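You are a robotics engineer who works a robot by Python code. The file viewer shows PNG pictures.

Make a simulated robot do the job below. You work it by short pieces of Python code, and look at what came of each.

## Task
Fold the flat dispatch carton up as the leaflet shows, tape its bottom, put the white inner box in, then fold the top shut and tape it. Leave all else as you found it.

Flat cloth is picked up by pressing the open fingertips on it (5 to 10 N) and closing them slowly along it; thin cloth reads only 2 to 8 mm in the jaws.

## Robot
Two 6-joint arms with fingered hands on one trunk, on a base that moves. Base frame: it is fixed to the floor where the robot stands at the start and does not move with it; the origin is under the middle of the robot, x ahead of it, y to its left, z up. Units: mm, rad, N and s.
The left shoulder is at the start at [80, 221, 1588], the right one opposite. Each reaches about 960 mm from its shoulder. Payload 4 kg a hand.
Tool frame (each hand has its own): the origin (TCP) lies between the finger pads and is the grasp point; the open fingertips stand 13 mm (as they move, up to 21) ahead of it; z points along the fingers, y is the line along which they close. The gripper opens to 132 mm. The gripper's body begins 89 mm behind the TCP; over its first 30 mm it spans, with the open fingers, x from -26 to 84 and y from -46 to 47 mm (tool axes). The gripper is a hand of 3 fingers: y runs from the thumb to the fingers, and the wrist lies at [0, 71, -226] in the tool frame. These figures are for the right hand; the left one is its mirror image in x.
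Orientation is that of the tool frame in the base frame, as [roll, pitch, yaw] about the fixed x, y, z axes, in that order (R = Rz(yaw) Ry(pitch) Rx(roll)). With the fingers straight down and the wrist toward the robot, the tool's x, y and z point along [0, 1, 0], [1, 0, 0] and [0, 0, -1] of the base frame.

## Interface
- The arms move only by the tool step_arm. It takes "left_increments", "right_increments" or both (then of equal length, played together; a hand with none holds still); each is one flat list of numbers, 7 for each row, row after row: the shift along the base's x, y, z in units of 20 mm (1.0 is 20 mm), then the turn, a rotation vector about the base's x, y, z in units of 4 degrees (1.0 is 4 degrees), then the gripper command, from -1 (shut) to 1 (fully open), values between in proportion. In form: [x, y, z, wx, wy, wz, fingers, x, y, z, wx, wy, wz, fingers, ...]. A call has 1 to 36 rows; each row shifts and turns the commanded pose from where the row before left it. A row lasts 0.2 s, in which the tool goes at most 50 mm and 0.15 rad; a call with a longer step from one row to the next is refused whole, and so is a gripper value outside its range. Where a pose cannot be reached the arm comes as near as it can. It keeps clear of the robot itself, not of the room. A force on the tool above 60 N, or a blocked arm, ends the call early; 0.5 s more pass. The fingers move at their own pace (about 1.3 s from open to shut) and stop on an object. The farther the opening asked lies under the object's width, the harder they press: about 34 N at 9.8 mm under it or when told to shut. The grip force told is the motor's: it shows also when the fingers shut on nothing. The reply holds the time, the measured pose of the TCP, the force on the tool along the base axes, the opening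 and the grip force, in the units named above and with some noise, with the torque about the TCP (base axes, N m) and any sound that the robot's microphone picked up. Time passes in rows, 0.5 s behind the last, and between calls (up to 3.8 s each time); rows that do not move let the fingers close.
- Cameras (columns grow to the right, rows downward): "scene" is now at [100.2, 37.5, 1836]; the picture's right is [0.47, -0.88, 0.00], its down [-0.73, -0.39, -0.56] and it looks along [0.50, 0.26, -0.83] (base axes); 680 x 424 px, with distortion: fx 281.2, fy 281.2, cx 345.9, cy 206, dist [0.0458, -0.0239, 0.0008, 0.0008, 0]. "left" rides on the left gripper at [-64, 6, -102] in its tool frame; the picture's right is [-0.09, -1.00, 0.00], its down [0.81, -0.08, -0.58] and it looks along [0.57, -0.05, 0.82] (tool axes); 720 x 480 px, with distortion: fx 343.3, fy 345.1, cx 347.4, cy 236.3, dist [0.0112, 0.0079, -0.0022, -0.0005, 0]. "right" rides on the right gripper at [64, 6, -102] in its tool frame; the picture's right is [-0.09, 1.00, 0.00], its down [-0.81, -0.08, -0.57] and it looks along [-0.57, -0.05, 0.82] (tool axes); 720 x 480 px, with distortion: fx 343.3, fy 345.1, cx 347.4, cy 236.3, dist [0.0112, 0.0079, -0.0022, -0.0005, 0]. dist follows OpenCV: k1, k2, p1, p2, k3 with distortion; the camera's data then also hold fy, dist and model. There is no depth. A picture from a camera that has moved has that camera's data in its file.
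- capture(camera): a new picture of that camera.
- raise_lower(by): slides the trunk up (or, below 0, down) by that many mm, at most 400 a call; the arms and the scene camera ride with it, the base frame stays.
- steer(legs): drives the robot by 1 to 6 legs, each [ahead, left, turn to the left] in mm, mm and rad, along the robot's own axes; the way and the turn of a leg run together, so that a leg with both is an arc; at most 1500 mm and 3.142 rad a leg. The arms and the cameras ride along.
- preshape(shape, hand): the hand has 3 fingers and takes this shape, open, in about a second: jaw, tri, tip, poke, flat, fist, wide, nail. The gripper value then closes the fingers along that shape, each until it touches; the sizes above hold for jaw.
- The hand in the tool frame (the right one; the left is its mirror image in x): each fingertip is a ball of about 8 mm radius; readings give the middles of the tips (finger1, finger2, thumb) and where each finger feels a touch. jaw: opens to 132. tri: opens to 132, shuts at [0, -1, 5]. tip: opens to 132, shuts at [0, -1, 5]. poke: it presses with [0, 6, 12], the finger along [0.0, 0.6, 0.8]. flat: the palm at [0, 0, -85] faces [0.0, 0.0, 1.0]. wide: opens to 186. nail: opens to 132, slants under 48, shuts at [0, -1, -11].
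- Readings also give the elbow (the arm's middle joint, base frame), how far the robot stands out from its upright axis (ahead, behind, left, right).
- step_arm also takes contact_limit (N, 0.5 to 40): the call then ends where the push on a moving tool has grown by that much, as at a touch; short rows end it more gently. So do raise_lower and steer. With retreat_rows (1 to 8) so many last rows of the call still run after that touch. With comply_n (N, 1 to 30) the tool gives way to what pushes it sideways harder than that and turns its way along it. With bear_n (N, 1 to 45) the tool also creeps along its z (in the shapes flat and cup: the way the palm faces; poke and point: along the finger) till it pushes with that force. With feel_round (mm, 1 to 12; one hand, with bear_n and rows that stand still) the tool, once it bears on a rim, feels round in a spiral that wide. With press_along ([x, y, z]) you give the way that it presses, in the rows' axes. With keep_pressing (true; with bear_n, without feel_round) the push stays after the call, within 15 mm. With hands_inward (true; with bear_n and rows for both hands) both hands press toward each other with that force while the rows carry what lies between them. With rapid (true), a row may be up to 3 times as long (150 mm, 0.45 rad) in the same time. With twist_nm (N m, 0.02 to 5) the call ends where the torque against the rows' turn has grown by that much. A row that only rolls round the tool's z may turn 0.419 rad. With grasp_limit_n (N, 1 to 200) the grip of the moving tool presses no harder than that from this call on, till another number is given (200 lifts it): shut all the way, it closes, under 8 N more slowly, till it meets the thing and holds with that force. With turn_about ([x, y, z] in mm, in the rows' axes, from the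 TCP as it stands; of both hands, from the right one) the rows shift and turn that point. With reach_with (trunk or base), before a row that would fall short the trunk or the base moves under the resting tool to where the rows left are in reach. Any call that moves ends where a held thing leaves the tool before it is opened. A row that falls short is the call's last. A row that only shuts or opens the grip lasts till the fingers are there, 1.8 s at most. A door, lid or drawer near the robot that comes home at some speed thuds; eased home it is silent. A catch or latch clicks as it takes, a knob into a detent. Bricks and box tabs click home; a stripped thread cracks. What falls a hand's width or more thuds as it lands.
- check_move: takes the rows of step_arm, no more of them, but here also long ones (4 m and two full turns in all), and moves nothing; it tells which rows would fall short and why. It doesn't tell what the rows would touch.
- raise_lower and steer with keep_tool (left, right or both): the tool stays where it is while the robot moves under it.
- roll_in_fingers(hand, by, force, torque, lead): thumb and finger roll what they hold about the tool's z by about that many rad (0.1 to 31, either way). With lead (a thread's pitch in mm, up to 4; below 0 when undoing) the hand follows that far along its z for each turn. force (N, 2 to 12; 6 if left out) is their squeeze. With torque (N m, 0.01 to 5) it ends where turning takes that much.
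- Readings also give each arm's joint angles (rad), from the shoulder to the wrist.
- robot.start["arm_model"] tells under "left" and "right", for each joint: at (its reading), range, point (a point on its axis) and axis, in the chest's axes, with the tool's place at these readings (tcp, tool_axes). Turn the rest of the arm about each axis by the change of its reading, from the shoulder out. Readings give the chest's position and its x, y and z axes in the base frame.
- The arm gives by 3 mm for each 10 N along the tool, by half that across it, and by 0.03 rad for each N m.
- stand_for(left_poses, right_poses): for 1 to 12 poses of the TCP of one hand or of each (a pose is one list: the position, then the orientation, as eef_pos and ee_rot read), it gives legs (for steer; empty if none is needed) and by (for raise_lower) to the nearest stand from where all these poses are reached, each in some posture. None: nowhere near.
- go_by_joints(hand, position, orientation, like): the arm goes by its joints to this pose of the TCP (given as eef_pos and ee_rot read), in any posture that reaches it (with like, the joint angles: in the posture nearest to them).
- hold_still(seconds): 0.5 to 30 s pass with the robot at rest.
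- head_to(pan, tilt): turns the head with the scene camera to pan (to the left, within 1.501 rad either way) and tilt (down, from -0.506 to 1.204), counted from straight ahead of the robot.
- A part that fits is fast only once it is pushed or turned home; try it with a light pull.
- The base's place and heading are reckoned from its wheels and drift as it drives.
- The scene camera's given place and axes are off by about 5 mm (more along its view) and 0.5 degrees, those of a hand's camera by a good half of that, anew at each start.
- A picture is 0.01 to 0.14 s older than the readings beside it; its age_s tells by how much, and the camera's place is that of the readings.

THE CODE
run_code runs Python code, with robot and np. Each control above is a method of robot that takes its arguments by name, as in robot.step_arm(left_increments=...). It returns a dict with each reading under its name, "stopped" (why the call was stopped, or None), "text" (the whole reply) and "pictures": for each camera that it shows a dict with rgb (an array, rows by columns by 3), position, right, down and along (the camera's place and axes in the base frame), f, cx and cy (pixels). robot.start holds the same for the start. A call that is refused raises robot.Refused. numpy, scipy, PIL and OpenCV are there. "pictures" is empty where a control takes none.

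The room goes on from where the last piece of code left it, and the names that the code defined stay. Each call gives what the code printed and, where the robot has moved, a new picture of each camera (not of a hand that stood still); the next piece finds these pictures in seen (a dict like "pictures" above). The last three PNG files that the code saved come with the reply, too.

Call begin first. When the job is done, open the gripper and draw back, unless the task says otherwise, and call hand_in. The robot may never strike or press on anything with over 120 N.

Request:
begin()

```text
The code runs in /workdir/runs/start0.
time: 0.0
left_eef_pos: [326.9, 710.9, 1052.5]
left_ee_rot: [-3.14, 0.001, 1.572]
left_wrist_force: [-0.3, 0.1, -0.4]
left_ft_torque: [-0.01, -0.03, 0.0]
left_opening: 131.6
left_finger_force: 0.0
left_shape: jaw
left_fingertips: [[-12.0, 73.7, 5.0], [12.3, 73.5, 5.2], [0.1, -74.9, 3.9]]
left_joint angles: [1.0, 0.576, 0.0, 1.07, -0.63, -1.986, -1.159]
left_elbow: [207.5, 419.5, 1294.1]
right_eef_pos: [624.4, -76.2, 1021.4]
right_ee_rot: [-3.141, 0.002, 1.571]
right_wrist_force: [0.1, -0.1, 0.2]
right_ft_torque: [-0.04, 0.01, -0.02]
right_opening: 131.9
right_finger_force: 0.0
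right_shape: jaw
right_fingertips: [[11.8, 74.2, 5.4], [-12.3, 74.0, 5.4], [-0.1, -75.7, 4.2]]
right_joint angles: [-0.23, 0.836, 0.0, 0.506, 0.164, -2.021, 0.25]
right_elbow: [374.4, -152.7, 1365.2]
trunk travel left (down, up): [-840.0, 0.0]
robot x, y, heading: [-1.9, -0.0, 0.0]
stands out: [756.0, 290.0, 764.0, 304.0]
chest position: [5.1, 3.5, 1586.1]
chest axes: [[1.0, 0.0, -0.0029], [0.0, 1.0, -0.0017], [0.0029, 0.0017, 1.0]]
head pan, tilt: [0.487, 0.972]
at 0 s; pictures: scene, right, left
```

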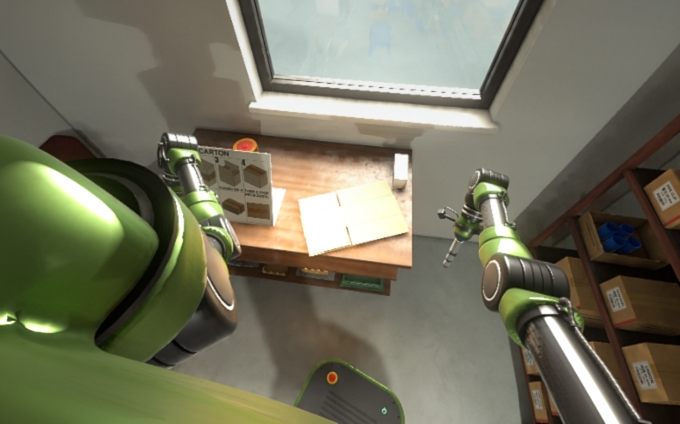

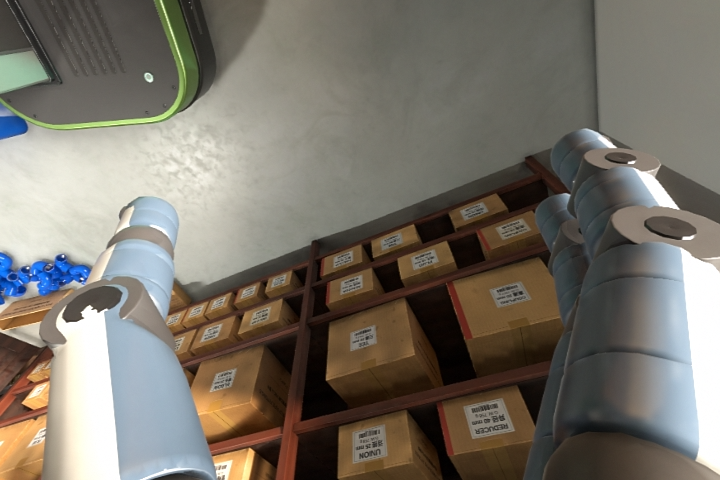

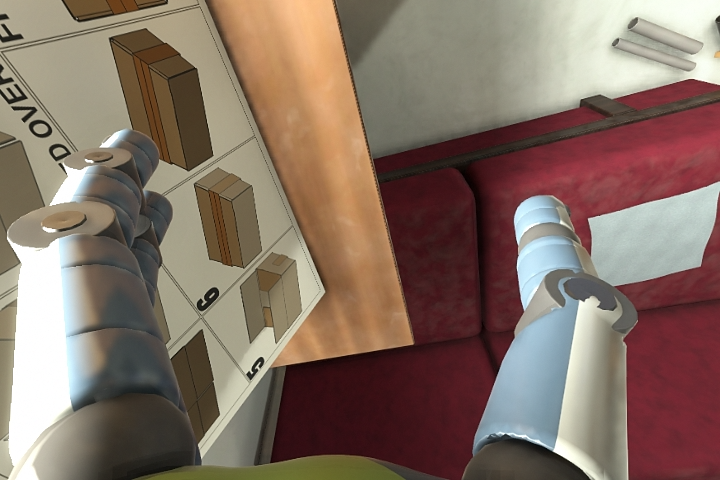

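```python
s=robot.start
for k,v in s.items():
    if k not in('pictures','text'): print(k, v)
for k,v in s['pictures'].items():
    print(k,{a:b for a,b in v.items() if a!='rgb'})
from PIL import Image
im=Image.fromarray(s['pictures']['scene']['rgb'])
im.crop((160,100,460,320)).resize((1500,1100),Image.LANCZOS).save('a.png')
print([m for m in dir(robot) if not m.startswith('_')])
```

```text
stopped None
time 0.0
left_eef_pos [326.9, 710.9, 1052.5]
left_ee_rot [-3.14, 0.001, 1.572]
left_wrist_force [-0.3, 0.1, -0.4]
left_ft_torque [-0.01, -0.03, 0.0]
left_opening 131.6
left_finger_force 0.0
left_shape jaw
left_fingertips [[-12.0, 73.7, 5.0], [12.3, 73.5, 5.2], [0.1, -74.9, 3.9]]
left_joint angles [1.0, 0.576, 0.0, 1.07, -0.63, -1.986, -1.159]
left_elbow [207.5, 419.5, 1294.1]
right_eef_pos [624.4, -76.2, 1021.4]
right_ee_rot [-3.141, 0.002, 1.571]
right_wrist_force [0.1, -0.1, 0.2]
right_ft_torque [-0.04, 0.01, -0.02]
right_opening 131.9
right_finger_force 0.0
right_shape jaw
right_fingertips [[11.8, 74.2, 5.4], [-12.3, 74.0, 5.4], [-0.1, -75.7, 4.2]]
right_joint angles [-0.23, 0.836, 0.0, 0.506, 0.164, -2.021, 0.25]
right_elbow [374.4, -152.7, 1365.2]
trunk travel left (down, up) [-840.0, 0.0]
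robot x, y, heading [-1.9, -0.0, 0.0]
stands out [756.0, 290.0, 764.0, 304.0]
chest position [5.1, 3.5, 1586.1]
chest axes [[1.0, 0.0, -0.0029], [0.0, 1.0, -0.0017], [0.0029, 0.0017, 1.0]]
head pan, tilt [0.487, 0.972]
arm_model {'left': {'at': [0.99938, 0.57631, 0.0, 1.07058, -0.63094, -1.98671, -1.1596], 'range': [[-1.8675, 1.8675], [-1.15192, 2.16421], [0.0, 0.0], [0.03491, 2.56563], [-2.86234, 2.86234], [-2.00713, 2.00713], [-3.00197, 3.00197]], 'point': [[75.1, 217.9, 104.4], [75.4, 218.1, 0.7], [108.8, 269.8, -93.4], [204.0, 417.2, -292.3], [264.6, 511.5, -321.5], [390.0, 706.5, -303.1], [345.3, 706.6, -356.9]], 'axis': [[-0.0029, -0.0017, 1.0], [0.8411, -0.5409, 0.0015], [0.0, 0.0, 0.0], [0.8411, -0.5409, 0.0015], [-0.5391, -0.8385, -0.079], [0.7051, -0.398, -0.5868], [0.6391, -0.0016, 0.7691]], 'slides': [False, False, False, False, False, False, False], 'tcp': [320.4, 707.0, -529.0], 'tool_axes': [[-0.0004, 1.0, 0.0024], [1.0, 0.0003, 0.0048], [0.0048, 0.0024, -1.0]]}, 'right': {'at': [-0.23073, 0.83584, 0.0, 0.50702, 0.16424, -2.02144, 0.24993], 'range': [[-1.8675, 1.8675], [-1.15192, 2.16421], [0.0, 0.0], [0.03491, 2.56563], [-2.86234, 2.86234], [-2.00713, 2.00713], [-3.00197, 3.00197]], 'point': [[75.1, -223.8, 103.6], [75.4, -223.6, 0.0], [156.8, -204.4, -75.2], [371.6, -153.8, -222.3], [467.2, -131.2, -283.7], [687.9, -79.3, -335.5], [643.2, -79.2, -389.3]], 'axis': [[0.0029, 0.0017, -1.0], [0.2287, -0.9735, -0.001], [0.0, 0.0, 0.0], [0.2287, -0.9735, -0.001], [0.949, 0.2232, -0.2228], [0.1901, -0.9686, -0.1604], [-0.6398, 0.0017, -0.7686]], 'slides': [False, False, False, False, False, False, False], 'tcp': [618.1, -78.8, -561.4], 'tool_axes': [[-0.0001, 1.0, 0.0022], [1.0, 0.0001, 0.0039], [0.0039, 0.0022, -1.0]]}}
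scene {'position': array([ 100.2,   37.5, 1836. ]), 'right': array([ 4.673e-01, -8.841e-01,  2.000e-04]), 'down': array([-0.7322, -0.3872, -0.5604]), 'along': array([ 0.4955,  0.2618, -0.8282]), 'f': 281.2, 'cx': 345.9, 'cy': 206.0, 'fy': 281.2, 'dist': array([ 0.0458, -0.0239,  0.0008,  0.0008,  0.    ]), 'model': 'radial', 'age_s': 0.035}
right {'position': array([ 630.4,   -9.6, 1124.3]), 'right': array([ 9.958e-01, -9.170e-02, -9.000e-04]), 'down': array([-0.0745, -0.8137,  0.5764]), 'along': array([-0.0536, -0.5739, -0.8171]), 'f': 343.3, 'cx': 347.4, 'cy': 236.3, 'fy': 345.1, 'dist': array([ 0.0112,  0.0079, -0.0022, -0.0005,  0.    ]), 'model': 'radial', 'age_s': 0.017}
left {'position': array([ 332.3,  648.5, 1156.1]), 'right': array([-0.9956, -0.0936,  0.0016]), 'down': array([-0.0757,  0.8145,  0.5752]), 'along': array([-0.0551,  0.5725, -0.8181]), 'f': 343.3, 'cx': 347.4, 'cy': 236.3, 'fy': 345.1, 'dist': array([ 0.0112,  0.0079, -0.0022, -0.0005,  0.    ]), 'model': 'radial', 'age_s': 0.028}
['Refused', 'start']
at 0 s; pictures: a.png
```

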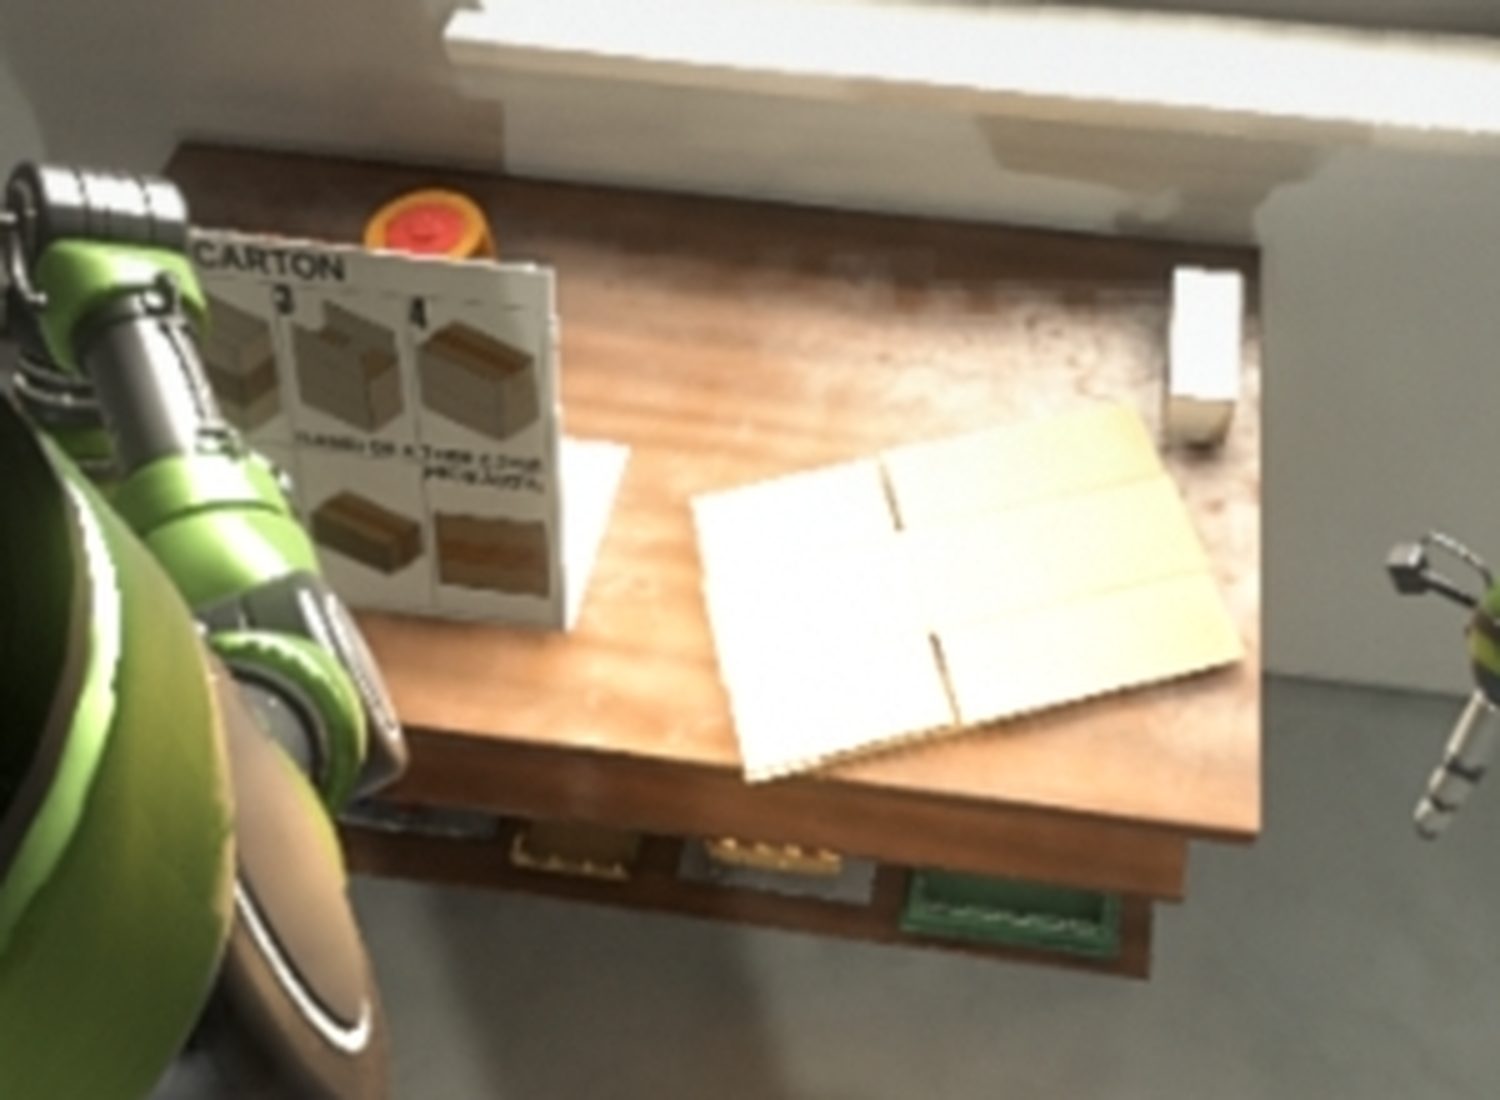

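```python
lib = r'''
import numpy as np, cv2, time
from PIL import Image, ImageDraw
from scipy.spatial.transform import Rotation as Rot
np.set_printoptions(precision=3, suppress=True, linewidth=150)
A=lambda *a: np.array(a if len(a)>1 else a[0],float)
def unit(v): v=A(v); return v/np.linalg.norm(v)
def Kof(c): return np.array([[c['f'],0,c['cx']],[0,c.get('fy',c['f']),c['cy']],[0,0,1.]])
def Rc(c): return np.array([c['right'],c['down'],c['along']],float)
def ray(c,u,v):
    p=cv2.undistortPoints(np.array([[[u,v]]],float),Kof(c),np.array(c['dist'],float))[0,0]
    return unit(Rc(c).T@A(p[0],p[1],1))
def hit(c,u,v,z):
    d=ray(c,u,v); o=A(c['position']); return o+d*(z-o[2])/d[2]
def hitp(c,u,v,p0,n):
    d=ray(c,u,v); o=A(c['position']); return o+d*((A(p0)-o)@A(n))/(d@A(n))
def proj(c,P):
    P=np.atleast_2d(A(P)); q=(P-A(c['position']))@Rc(c).T
    uv,_=cv2.projectPoints(q.reshape(-1,1,3),np.zeros(3),np.zeros(3),Kof(c),np.array(c['dist'],float))
    return uv[:,0,:].squeeze()
def tri(*obs):
    M=np.zeros((3,3));b=np.zeros(3);L=[]
    for c,u,v in obs:
        d=ray(c,u,v);o=A(c['position']);Q=np.eye(3)-np.outer(d,d);M+=Q;b+=Q@o;L.append((Q,o))
    p=np.linalg.solve(M,b)
    return p,[round(float(np.linalg.norm(Q@(p-o))),1) for Q,o in L]
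def crop(c,box,name='a.png',scale=None,grid=True,pts=None,gamma=1.0):
    rgb=c['rgb'] if isinstance(c,dict) else c
    if gamma!=1.0: rgb=(255*(rgb/255.)**gamma).astype(np.uint8)
    x0,y0,x1,y1=box
    if scale is None: scale=max(1,int(min(1400/(x1-x0),1100/(y1-y0))))
    im=Image.fromarray(rgb).crop(box).resize(((x1-x0)*scale,(y1-y0)*scale),Image.BICUBIC)
    d=ImageDraw.Draw(im)
    if grid:
        st=10 if scale>=5 else (20 if scale>=3 else 50)
        for x in range((x0//st+1)*st,x1,st):
            X=(x-x0+.5)*scale; d.line([(X,0),(X,8)],fill=(255,0,0)); d.text((X+2,8),str(x),fill=(255,0,0))
            for y in range((y0//st+1)*st,y1,st):
                Y=(y-y0+.5)*scale; d.ellipse([X-1,Y-1,X+1,Y+1],fill=(0,0,255))
        for y in range((y0//st+1)*st,y1,st):
            Y=(y-y0+.5)*scale; d.line([(0,Y),(8,Y)],fill=(255,0,0)); d.text((10,Y-5),str(y),fill=(255,0,0))
    if pts is not None:
        for u,v in np.atleast_2d(pts):
            X=(u-x0+.5)*scale;Y=(v-y0+.5)*scale; d.line([(X-6,Y),(X+6,Y)],fill=(0,255,0));d.line([(X,Y-6),(X,Y+6)],fill=(0,255,0))
    im.save(name)
'''
open('lib.py','w').write(lib); exec(lib)
c=robot.start['pictures']['scene']; S0=c
for z in (750,800,850):
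    print(z,[ (n,hit(c,u,v,z).round()) for n,(u,v) in dict(tFR=(411.5,266.5),tBR=(412,149),tBL=(196,129),tF=(242,246),c1=(298,199),c2=(385,180),c3=(408.5,231),c4=(309.5,256),lf=(273,226)).items()])
c=robot.start['pictures']['left']; L0=c
for z in (750,800,850):
    print(z,[ (n,hit(c,u,v,z).round()) for n,(u,v) in dict(tFL=(413,345),tF=(335,0),lf=(325,291)).items()])
```

```text
750 [('tFR', array([613.,   7., 750.])), ('tBR', array([1243.,  240.,  750.])), ('tBL', array([ 819., 1374.,  750.])), ('tF', array([364., 674., 750.])), ('c1', array([679., 600., 750.])), ('c2', array([979., 282., 750.])), ('c3', array([761.,  76., 750.])), ('c4', array([458., 397., 750.])), ('lf', array([504., 617., 750.]))]
800 [('tFR', array([589.,   9., 800.])), ('tBR', array([1191.,  230.,  800.])), ('tBL', array([ 786., 1313.,  800.])), ('tF', array([352., 645., 800.])), ('c1', array([653., 574., 800.])), ('c2', array([938., 271., 800.])), ('c3', array([731.,  74., 800.])), ('c4', array([441., 381., 800.])), ('lf', array([485., 590., 800.]))]
850 [('tFR', array([565.,  10., 850.])), ('tBR', array([1138.,  221.,  850.])), ('tBL', array([ 752., 1251.,  850.])), ('tF', array([340., 615., 850.])), ('c1', array([626., 548., 850.])), ('c2', array([898., 260., 850.])), ('c3', array([700.,  73., 850.])), ('c4', array([425., 364., 850.])), ('lf', array([467., 563., 850.]))]
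750 [('tFL', array([ 160., 1166.,  750.])), ('tF', array([343., 657., 750.])), ('lf', array([ 331., 1044.,  750.]))]
800 [('tFL', array([ 182., 1102.,  800.])), ('tF', array([342., 656., 800.])), ('lf', array([331., 995., 800.]))]
850 [('tFL', array([ 203., 1039.,  850.])), ('tF', array([340., 655., 850.])), ('lf', array([331., 947., 850.]))]
at 0 s; pictures: none, as the robot has not moved
```

```python
lib2 = r'''
ST={}; GR={'left':1.0,'right':1.0}
def upd(r):
    for k,v in r.items():
        if k not in ('pictures',): ST[k]=v
    return r
def pose(h): return A(ST[h+'_eef_pos']), Rot.from_euler('xyz',ST[h+'_ee_rot']).as_matrix()
def eul(R): return Rot.from_matrix(R).as_euler('xyz').tolist()
def rv(axis,deg): return Rot.from_rotvec(unit(axis)*np.radians(deg)).as_matrix()
def Rzy(z,y):
    z=unit(z); y=A(y); y=unit(y-z*(y@z)); return np.array([np.cross(y,z),y,z]).T
def Rzx(z,x):
    z=unit(z); x=A(x); x=unit(x-z*(x@z)); return np.array([x,np.cross(z,x),z]).T
def show(r,hs=('left','right')):
    print('t',r.get('time'),'stopped',r.get('stopped'))
    for h in hs:
        if h+'_eef_pos' in r:
            print(' ',h,r[h+'_eef_pos'],r[h+'_ee_rot'],'F',r[h+'_wrist_force'],'T',r[h+'_ft_torque'],'open',r[h+'_opening'],'ff',r[h+'_finger_force'],'q',r.get(h+'_joint angles'))
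    known=('time','stopped','text','pictures','trunk travel left (down, up)','robot x, y, heading','stands out','chest position','chest axes','head pan, tilt')
    for k,v in r.items():
        if k in known: continue
        if any(k==h+'_'+s for h in('left','right') for s in ('eef_pos','ee_rot','wrist_force','ft_torque','opening','finger_force','shape','fingertips','joint angles','elbow')): continue
        print('  +',k,v)
# arm model
AM=robot.start['arm_model']
def _fk(h,q):
    m=AM[h]; R=np.eye(3); t=np.zeros(3); pts=[]; axs=[]
    for i in range(7):
        p=A(m['point'][i]); a=A(m['axis'][i])
        pts.append(R@p+t); axs.append(R@a)
        if i==2: continue
        Ri=cv2.Rodrigues(unit(a)*(q[i]-m['at'][i]))[0]
        t=R@(p-Ri@p)+t; R=R@Ri
    return R@A(m['tcp'])+t, R@A(m['tool_axes']).T, pts, axs
def chest(): return A(ST['chest position']), A(ST['chest axes']).T
def fk(h,q,ch=None):
    cp,cR=ch or chest(); p,R,pts,axs=_fk(h,q); return cR@p+cp, cR@R, [cR@x+cp for x in pts]
JI=[0,1,3,4,5,6]
def ik(h,p,R,q0,ch=None,it=60):
    cp,cR=ch or chest(); p=cR.T@(A(p)-cp); R=cR.T@R; q=A(q0).copy(); rg=A(AM[h]['range'])
    for _ in range(it):
        pp,RR,pts,axs=_fk(h,q)
        e=np.r_[(p-pp)/300,cv2.Rodrigues(R@RR.T)[0].ravel()]
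        if np.abs(e).max()<5e-4: break
        J=np.array([np.r_[np.cross(axs[i],pp-pts[i])/300,axs[i]] for i in JI]).T
        dq=J.T@np.linalg.solve(J@J.T+1e-3*np.eye(6),e)
        dq*=min(1,0.5/np.abs(dq).max())
        q[JI]+=dq; q=np.clip(q,rg[:,0],rg[:,1])
    return q, np.linalg.norm(e[:3])*300, np.linalg.norm(e[3:])
def margin(h,q):
    rg=A(AM[h]['range'])[JI]; q=A(q)[JI]; return float(np.minimum(q-rg[:,0],rg[:,1]-q).min())
def iks(h,p,R,ch=None):
    out=[]
    for a in (-2,0,2):
      for b in (-1,1):
        for c in (-2,0,2):
            q,ep,er=ik(h,p,R,[0,0.8,0,1.2,a,b,c],ch,40)
            if ep<1 and er<.01 and not any(np.abs(q-o).max()<.1 for o in out): out.append(q)
    return sorted(out,key=lambda q:-margin(h,q))
def qof(h): return A(ST[h+'_joint angles'])
def interp(p0,R0,p1,R1,n):
    w=Rot.from_matrix(R1@R0.T).as_rotvec()
    return [(p0+(p1-p0)*k/n, Rot.from_rotvec(w*k/n).as_matrix()@R0) for k in range(1,n+1)]
def torows(p0,R0,seq):
    rows=[]
    for p,R,g in seq:
        rows+=list((p-p0)/20)+list(Rot.from_matrix(R@R0.T).as_rotvec()/np.radians(4))+[float(g)]; p0,R0=p,R
    return [float(x) for x in rows]
def g_of(mm): return float(np.clip(mm/66.-1,-1,1))
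upd(robot.start)
'''
open('lib2.py','w').write(lib2); exec(lib2)
print(fk('left',qof('left'))[:2], pose('left'))
r=upd(robot.step_arm(left_increments=[-1.5,-.5,.5,0,0,0,1]*5))
show(r); print(r['text'])
```

```text
(array([ 323.742,  709.584, 1054.548]), array([[-0.001,  1.   ,  0.002],
       [ 1.   ,  0.001,  0.   ],
       [ 0.   ,  0.002, -1.   ]])) (array([ 326.9,  710.9, 1052.5]), array([[-0.001,  1.   , -0.002],
       [ 1.   ,  0.001, -0.001],
       [-0.001, -0.002, -1.   ]]))
t 0.8 stopped None
  left [305.4, 703.5, 1059.9] [-3.14, 0.001, 1.572] F [0.2, -0.5, -0.5] T [0.0, 0.01, 0.0] open 131.6 ff 0.0 q [1.023, 0.52, 0.0, 1.178, -0.653, -2.014, -1.215]
  right [623.9, -75.2, 1022.4] [-3.139, 0.002, 1.571] F [-0.1, 0.8, -0.4] T [-0.01, 0.0, 0.03] open 131.9 ff 0.0 q [-0.23, 0.84, 0.0, 0.499, 0.164, -2.019, 0.25]
  + left hand out of reach, approached as far as the arm can row 1 (row 1: joint 5 at its end (1 is at the shoulder); short by 10.0 mm and 0.0 rad)
  + left joints allow a turn about the tool's z of [1.745, 0.0]
time: 0.8
left_eef_pos: [305.4, 703.5, 1059.9]
left_ee_rot: [-3.14, 0.001, 1.572]
left_wrist_force: [0.2, -0.5, -0.5]
left_ft_torque: [0.0, 0.01, 0.0]
left_opening: 131.6
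left_finger_force: 0.0
left_shape: jaw
left_fingertips: [[-12.0, 73.7, 5.0], [12.3, 73.5, 5.2], [0.1, -74.9, 3.9]]
left_joint angles: [1.023, 0.52, 0.0, 1.178, -0.653, -2.014, -1.215]
left_elbow: [194.8, 408.7, 1281.8]
left hand out of reach, approached as far as the arm can: row 1 (row 1: joint 5 at its end (1 is at the shoulder); short by 10.0 mm and 0.0 rad)
right_eef_pos: [623.9, -75.2, 1022.4]
right_ee_rot: [-3.139, 0.002, 1.571]
right_wrist_force: [-0.1, 0.8, -0.4]
right_ft_torque: [-0.01, 0.0, 0.03]
right_opening: 131.9
right_finger_force: 0.0
right_shape: jaw
right_fingertips: [[11.8, 74.2, 5.4], [-12.3, 74.0, 5.4], [-0.1, -75.7, 4.2]]
right_joint angles: [-0.23, 0.84, 0.0, 0.499, 0.164, -2.019, 0.25]
right_elbow: [376.9, -152.9, 1363.2]
left joints allow a turn about the tool's z of: [1.745, 0.0]
trunk travel left (down, up): [-840.0, 0.0]
robot x, y, heading: [-1.9, -0.0, 0.0]
stands out: [756.0, 290.0, 756.0, 305.0]
chest position: [3.5, 1.6, 1586.8]
chest axes: [[1.0, -0.0001, -0.0025], [0.0, 1.0, -0.0015], [0.0025, 0.0015, 1.0]]
head pan, tilt: [0.487, 0.972]
at 1 s; pictures: scene, left
```

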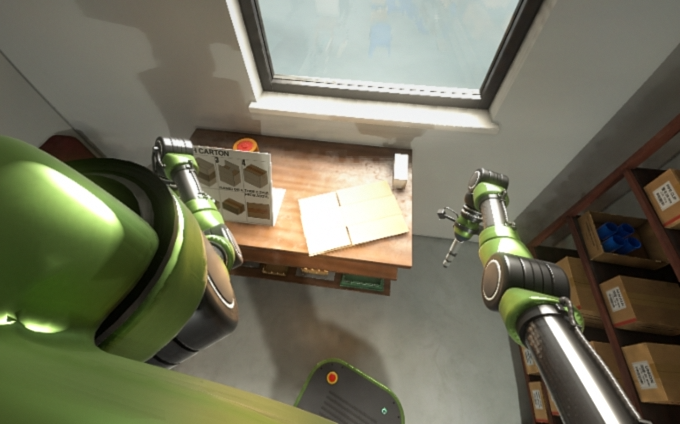

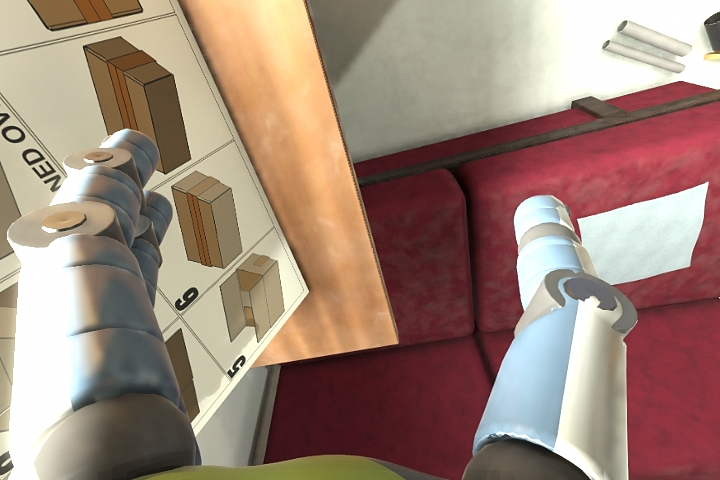

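```python
lib3 = r'''
CAMT={}
for h in('left','right'):
    c=robot.start['pictures'][h]; p=A(robot.start[h+'_eef_pos']); R=Rot.from_euler('xyz',robot.start[h+'_ee_rot']).as_matrix()
    CAMT[h]=(R.T@(A(c['position'])-p), R.T@Rc(c).T)
def campose(h,pos,target,roll=0):
    z=unit(A(target)-A(pos)); 
    x=np.cross(z,[0,0,1.]) if abs(z[2])<.999 else A(0,-1,0)
    x=unit(x); C=rv(z,roll)@np.array([x,np.cross(z,x),z]).T
    R=C@CAMT[h][1].T; R=Rot.from_matrix(R).as_matrix()
    return A(pos)-R@CAMT[h][0], R
def jpath(h,q1,q0=None,dp=35,dr=0.12):
    q0=qof(h) if q0 is None else q0
    n=2
    while True:
        P=[fk(h,q0+(q1-q0)*k/n) for k in range(n+1)]
        mp=max(np.linalg.norm(a[0]-b[0]) for a,b in zip(P,P[1:])); mr=max(Rot.from_matrix(a[1]@b[1].T).magnitude() for a,b in zip(P,P[1:]))
        if mp<dp and mr<dr: return P
        n=int(np.ceil(n*max(mp/dp,mr/dr)*1.03))
def follow(h,seq,q0=None,ch=None):
    q=qof(h) if q0 is None else q0; out=[]
    for s in seq:
        q,ep,er=ik(h,s[0],s[1],q,ch); out.append((q,ep,er))
    return out
'''
open('lib3.py','w').write(lib3); exec(lib3)
print(CAMT)
for roll in range(-180,180,30):
    p,R=campose('left',(110,665,1120),(433,791,950),roll)
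    print(roll,p.round(),[(q.round(2).tolist(),round(margin('left',q),2)) for q in iks('left',p,R)])
```

```text
{'left': (array([ -62.51 ,    5.16 , -103.546]), array([[-0.092,  0.814,  0.573],
       [-0.996, -0.076, -0.053],
       [ 0.   , -0.576,  0.818]])), 'right': (array([  66.393,    5.953, -103.037]), array([[-0.092, -0.815, -0.572],
       [ 0.996, -0.075, -0.053],
       [ 0.   , -0.575,  0.818]]))}
-180 [ 208.  702. 1059.] [([1.44, -0.0, 0.0, 1.81, 0.08, -0.93, -2.57], 0.42)]
-150 [ 207.  707. 1060.] [([1.43, -0.15, 0.0, 1.82, -2.8, 0.44, 0.01], 0.06)]
-120 [ 207.  710. 1063.] [([1.49, -0.21, 0.0, 1.7, 1.83, -0.42, 1.34], 0.37), ([1.49, -0.21, 0.0, 1.7, -1.31, 0.42, -1.8], 0.37)]
-90 [ 208.  712. 1066.] [([1.61, -0.15, 0.0, 1.46, 2.13, -0.98, 0.66], 0.26), ([1.61, -0.15, 0.0, 1.46, -1.01, 0.98, -2.48], 0.26)]
-60 [ 210.  712. 1070.] [([1.72, 0.03, 0.0, 1.13, 2.03, -1.52, 0.26], 0.15), ([1.72, 0.03, 0.0, 1.13, -1.11, 1.52, -2.89], 0.12)]
-30 [ 212.  710. 1073.] [([1.77, 0.28, 0.0, 0.75, 1.73, -1.91, -0.25], 0.1), ([1.77, 0.28, 0.0, 0.75, -1.41, 1.91, 2.89], 0.1)]
0 [ 214.  706. 1074.] []
30 [ 215.  702. 1074.] []
60 [ 215.  699. 1071.] [([1.7, 0.61, 0.0, 0.63, 0.65, -1.88, -1.56], 0.12), ([1.7, 0.6, 0.0, 0.63, -2.49, 1.88, 1.58], 0.12)]
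90 [ 214.  697. 1067.] [([1.64, 0.47, 0.0, 1.04, 0.44, -1.81, -1.78], 0.2), ([1.64, 0.47, 0.0, 1.04, -2.7, 1.81, 1.36], 0.16)]
120 [ 212.  697. 1064.] [([1.57, 0.34, 0.0, 1.38, 0.25, -1.63, -2.03], 0.3)]
150 [ 210.  699. 1061.] [([1.5, 0.17, 0.0, 1.65, 0.12, -1.35, -2.28], 0.37)]
at 1 s; pictures: none, as the robot has not moved
```

```python
n0=A(.937,.35,0); e0=A(-.35,.937,0)
p,R=campose('left',(110,665,1120),(433,791,950),150)
q1=iks('left',p,R)[0]
HP=A([[12,82,13],[-12,82,13],[0,-84,13],[0,71,-226],[-64,6,-102],[-84,0,-110],[0,80,-60],[0,-80,-60]])
for P in jpath('left',q1):
    pts=HP@P[1].T+P[0]
    print(P[0].round(), 'max along n rel leaflet foot',((pts-A(480,582,0))@n0)[[0,1,2,4,5,6,7]].max().round(),'minz',pts[:,2].min().round(), P[2][5].round())
```

```text
[ 302.  701. 1061.] max along n rel leaflet foot -44.0 minz 1048.0 [ 372.  701. 1286.]
[ 296.  700. 1053.] max along n rel leaflet foot -51.0 minz 1034.0 [ 349.  704. 1284.]
[ 290.  700. 1048.] max along n rel leaflet foot -58.0 minz 1021.0 [ 325.  706. 1281.]
[ 284.  699. 1044.] max along n rel leaflet foot -67.0 minz 1011.0 [ 302.  707. 1279.]
[ 277.  698. 1041.] max along n rel leaflet foot -77.0 minz 1003.0 [ 279.  706. 1277.]
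[ 270.  697. 1040.] max along n rel leaflet foot -88.0 minz 997.0 [ 256.  705. 1276.]
[ 263.  697. 1040.] max along n rel leaflet foot -100.0 minz 993.0 [ 233.  702. 1274.]
[ 255.  696. 1041.] max along n rel leaflet foot -112.0 minz 992.0 [ 211.  698. 1273.]
[ 247.  696. 1043.] max along n rel leaflet foot -126.0 minz 992.0 [ 190.  693. 1272.]
[ 239.  697. 1046.] max along n rel leaflet foot -140.0 minz 995.0 [ 169.  686. 1272.]
[ 229.  697. 1050.] max along n rel leaflet foot -154.0 minz 1000.0 [ 149.  679. 1272.]
[ 220.  698. 1055.] max along n rel leaflet foot -168.0 minz 1007.0 [ 129.  671. 1272.]
[ 210.  699. 1061.] max along n rel leaflet foot -183.0 minz 1016.0 [ 111.  662. 1272.]
at 1 s; pictures: none, as the robot has not moved
```

```python
lib4 = r'''
LAST={}
def run(left=None,right=None,quiet=False,check=True,**kw):
    """seqs of (p,R,g) absolute poses, started from the measured pose"""
    seqs={h:s for h,s in(('left',left),('right',right)) if s}
    n=max(len(s) for s in seqs.values())
    rows={}
    for h,s in seqs.items():
        s=list(s)+[s[-1]]*(n-len(s))
        if check and not kw.get('turn_about'):
            f=follow(h,s); bad=[(i,round(e,1),round(r,3),q.round(2).tolist()) for i,(q,e,r) in enumerate(f) if e>2.5 or r>.02]
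            if bad: raise Exception(f'{h} unreachable {bad[:3]}')
        rows[h]=torows(*pose(h),s)
    for i in range(0,n,36):
        r=upd(robot.step_arm(**{h+'_increments':x[i*7:(i+36)*7] for h,x in rows.items()},**kw))
        for h,x in rows.items(): GR[h]=x[i*7:(i+36)*7][-1]
        LAST.update(r.get('pictures',{}))
        if r['stopped'] or any('out of reach' in k for k in r): break
    if not quiet: show(r,tuple(seqs))
    return r
def lin(h,p1=None,R1=None,g=None,d=None,dp=25,dr=.1,start=None,n=None):
    p0,R0=start[:2] if start is not None else pose(h)
    if d is not None: p1=p0+A(d)
    p1=p0 if p1 is None else A(p1); R1=R0 if R1 is None else R1
    g=(start[2] if start is not None and len(start)>2 else GR[h]) if g is None else g
    if n is None: n=max(1,int(np.ceil(max(np.linalg.norm(p1-p0)/dp,Rot.from_matrix(R1@R0.T).magnitude()/dr))))
    return [(p,R,g) for p,R in interp(p0,R0,p1,R1,n)]
def jseq(h,q1,g=None,end=None,**kw):
    g=GR[h] if g is None else g
    P=jpath(h,q1,**kw); p0,R0=pose(h); n=len(P)-1
    d0=p0-P[0][0]
    return [(x[0]+d0*(1-k/n),x[1],g) for k,x in enumerate(P)][1:]
def cap(n):
    r=robot.capture(camera=n); LAST.update(r['pictures']); return r['pictures'][n]
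def save(c,name,s=2,rot=0):
    im=Image.fromarray(c['rgb']); im=im.resize((im.width*s,im.height*s),Image.LANCZOS)
    if rot: im=im.rotate(rot,expand=True,resample=Image.BICUBIC)
    im.save(name)
'''
open('lib4.py','w').write(lib4); exec(lib4)
r=run(left=jseq('left',q1))
c=cap('left'); save(c,'a.png',2,-150)
```

```text
t 4.5 stopped None
  left [207.6, 698.6, 1062.2] [2.67, -0.437, 0.741] F [-0.2, 0.0, -1.0] T [0.0, -0.01, 0.03] open 131.6 ff 0.1 q [1.511, 0.166, 0.0, 1.663, 0.131, -1.356, -2.288]
  + left joints allow a turn about the tool's z of [0.524, -1.047]
at 5 s; pictures: scene, left, a.png
```

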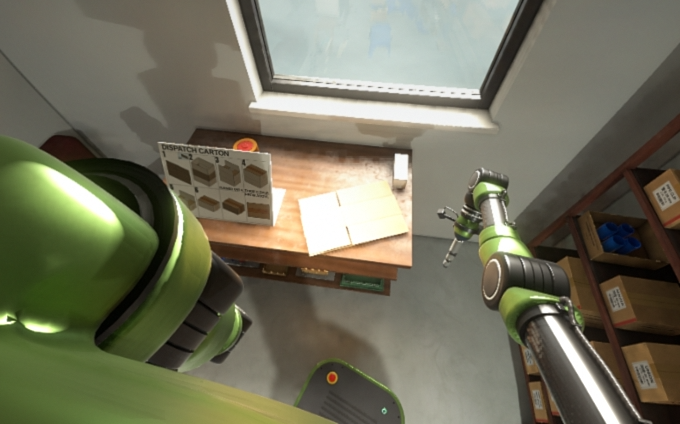

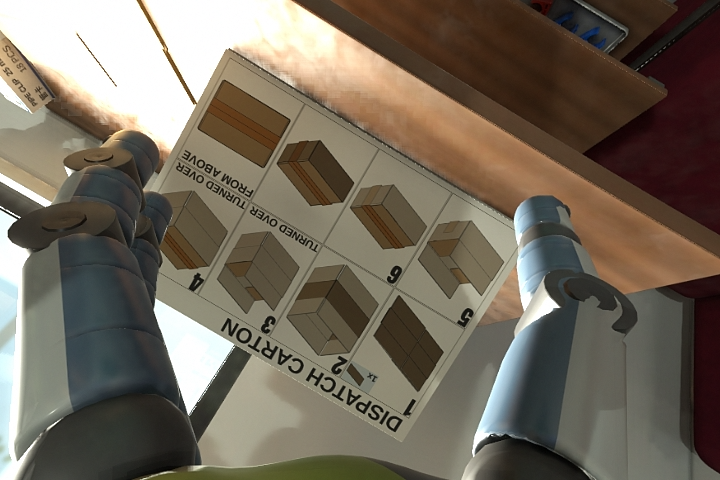

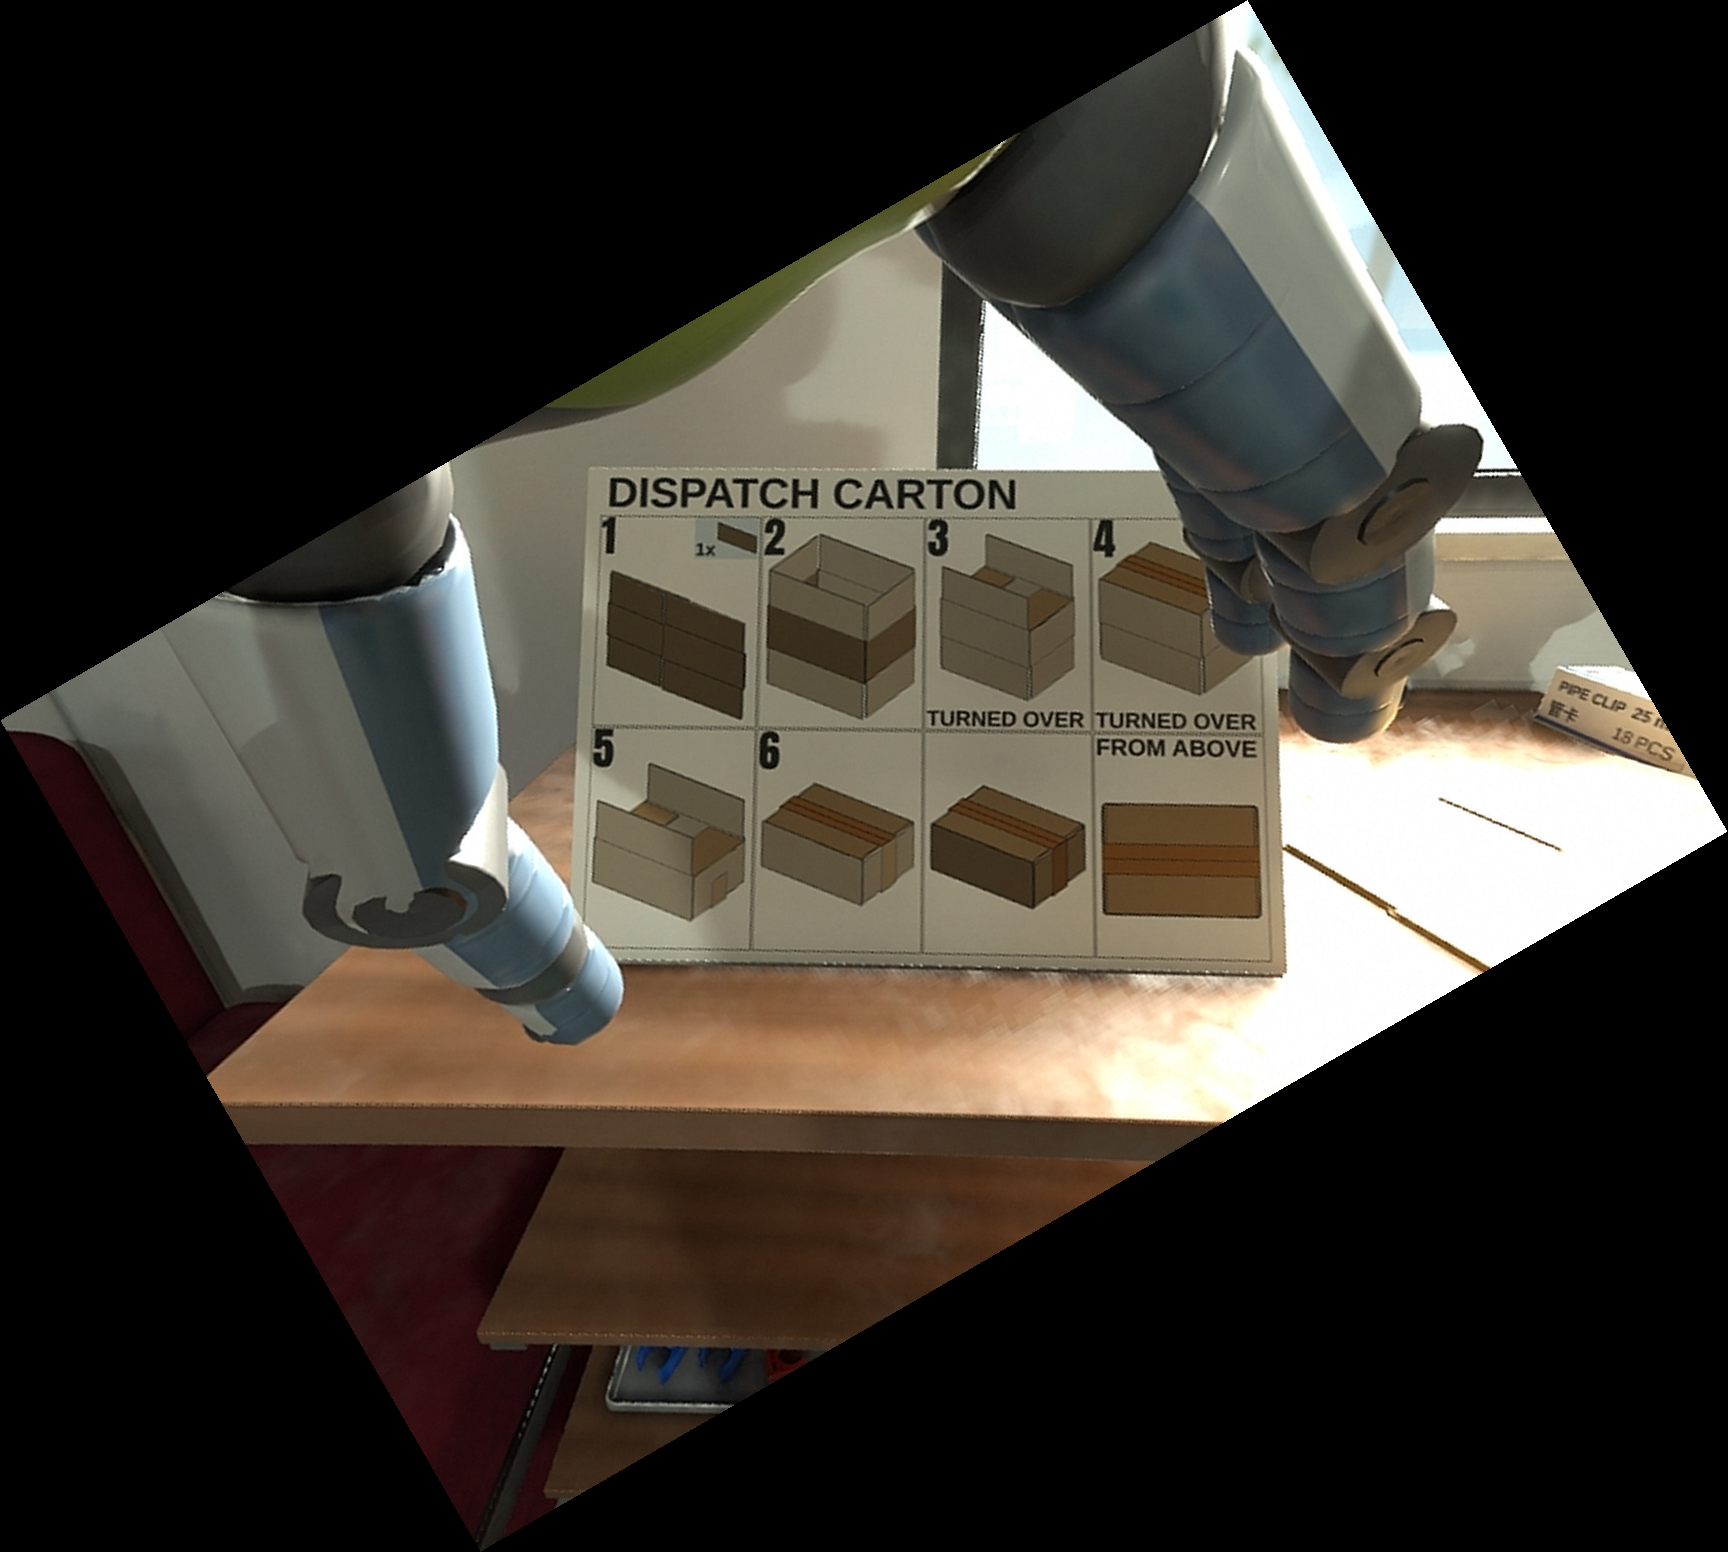

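```python
LF=c
im=Image.fromarray(c['rgb']).resize((720*4,480*4),Image.LANCZOS).rotate(-149,expand=True,resample=Image.BICUBIC)
im=im.crop((1130,890,2620,1960)); a=np.array(im).astype(float); a=np.clip(a*1.7,0,255).astype(np.uint8); Image.fromarray(a).save('a.png')
crop(c,(140,0,540,300),'b.png')
crop(S0,(150,120,430,280),'c.png')
```

```text
at 5 s; pictures: a.png, b.png, c.png
```

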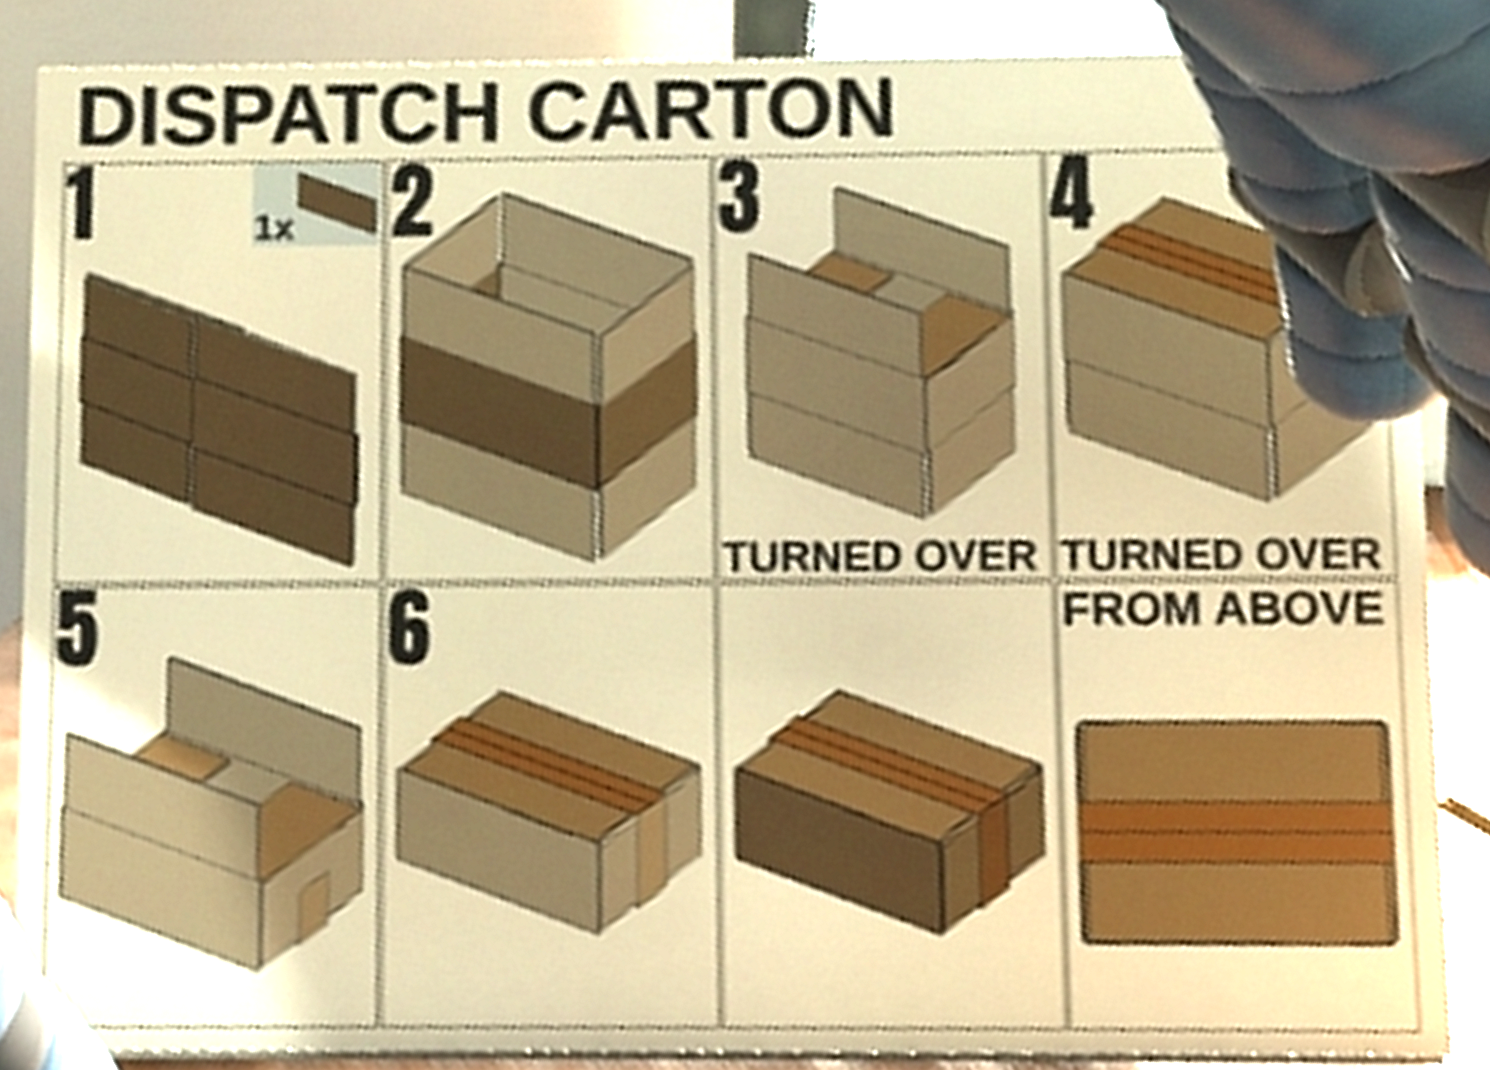

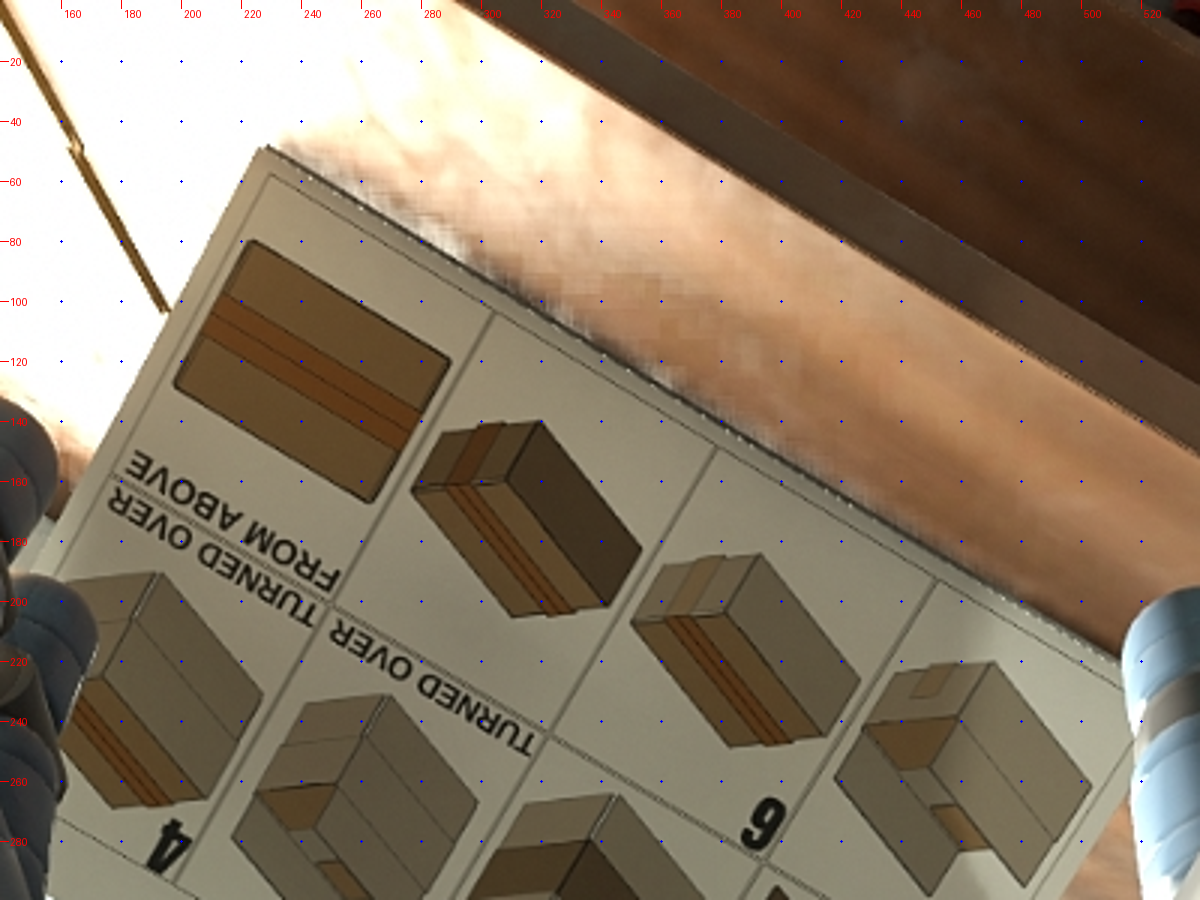

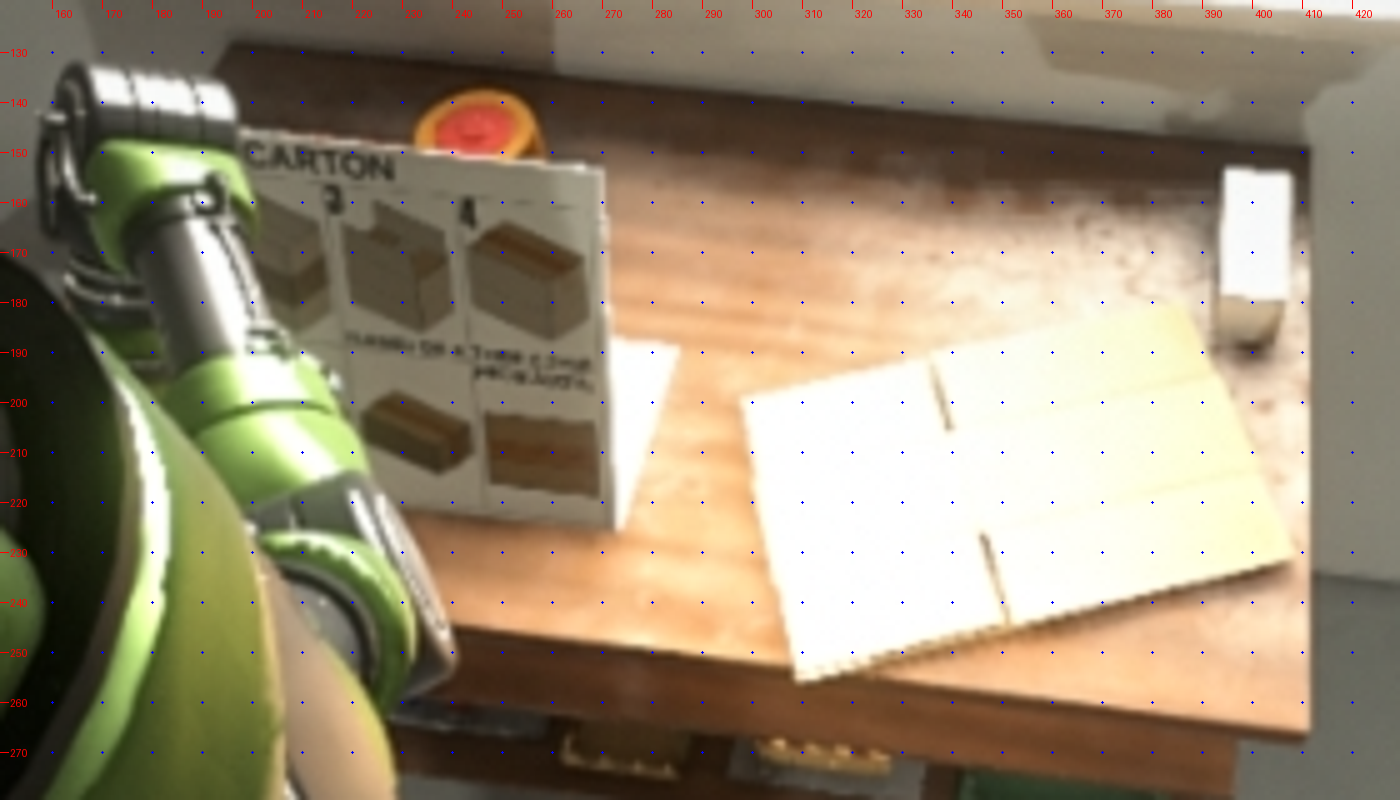

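```python
r=upd(robot.head_to(pan=1.2,tilt=0.9)); c=cap('scene'); save(c,'a.png')
r=upd(robot.head_to(pan=-0.8,tilt=0.9)); c=cap('scene'); save(c,'b.png')
r=upd(robot.head_to(pan=0.0,tilt=1.2)); c=cap('scene'); save(c,'c.png'); S1=c
print(hit(L0,460,170,450),hit(L0,715,100,450))
```

```text
[ 53.339 942.31  450.   ] [-393.615  759.971  450.   ]
at 10 s; pictures: scene, a.png, b.png, c.png
```

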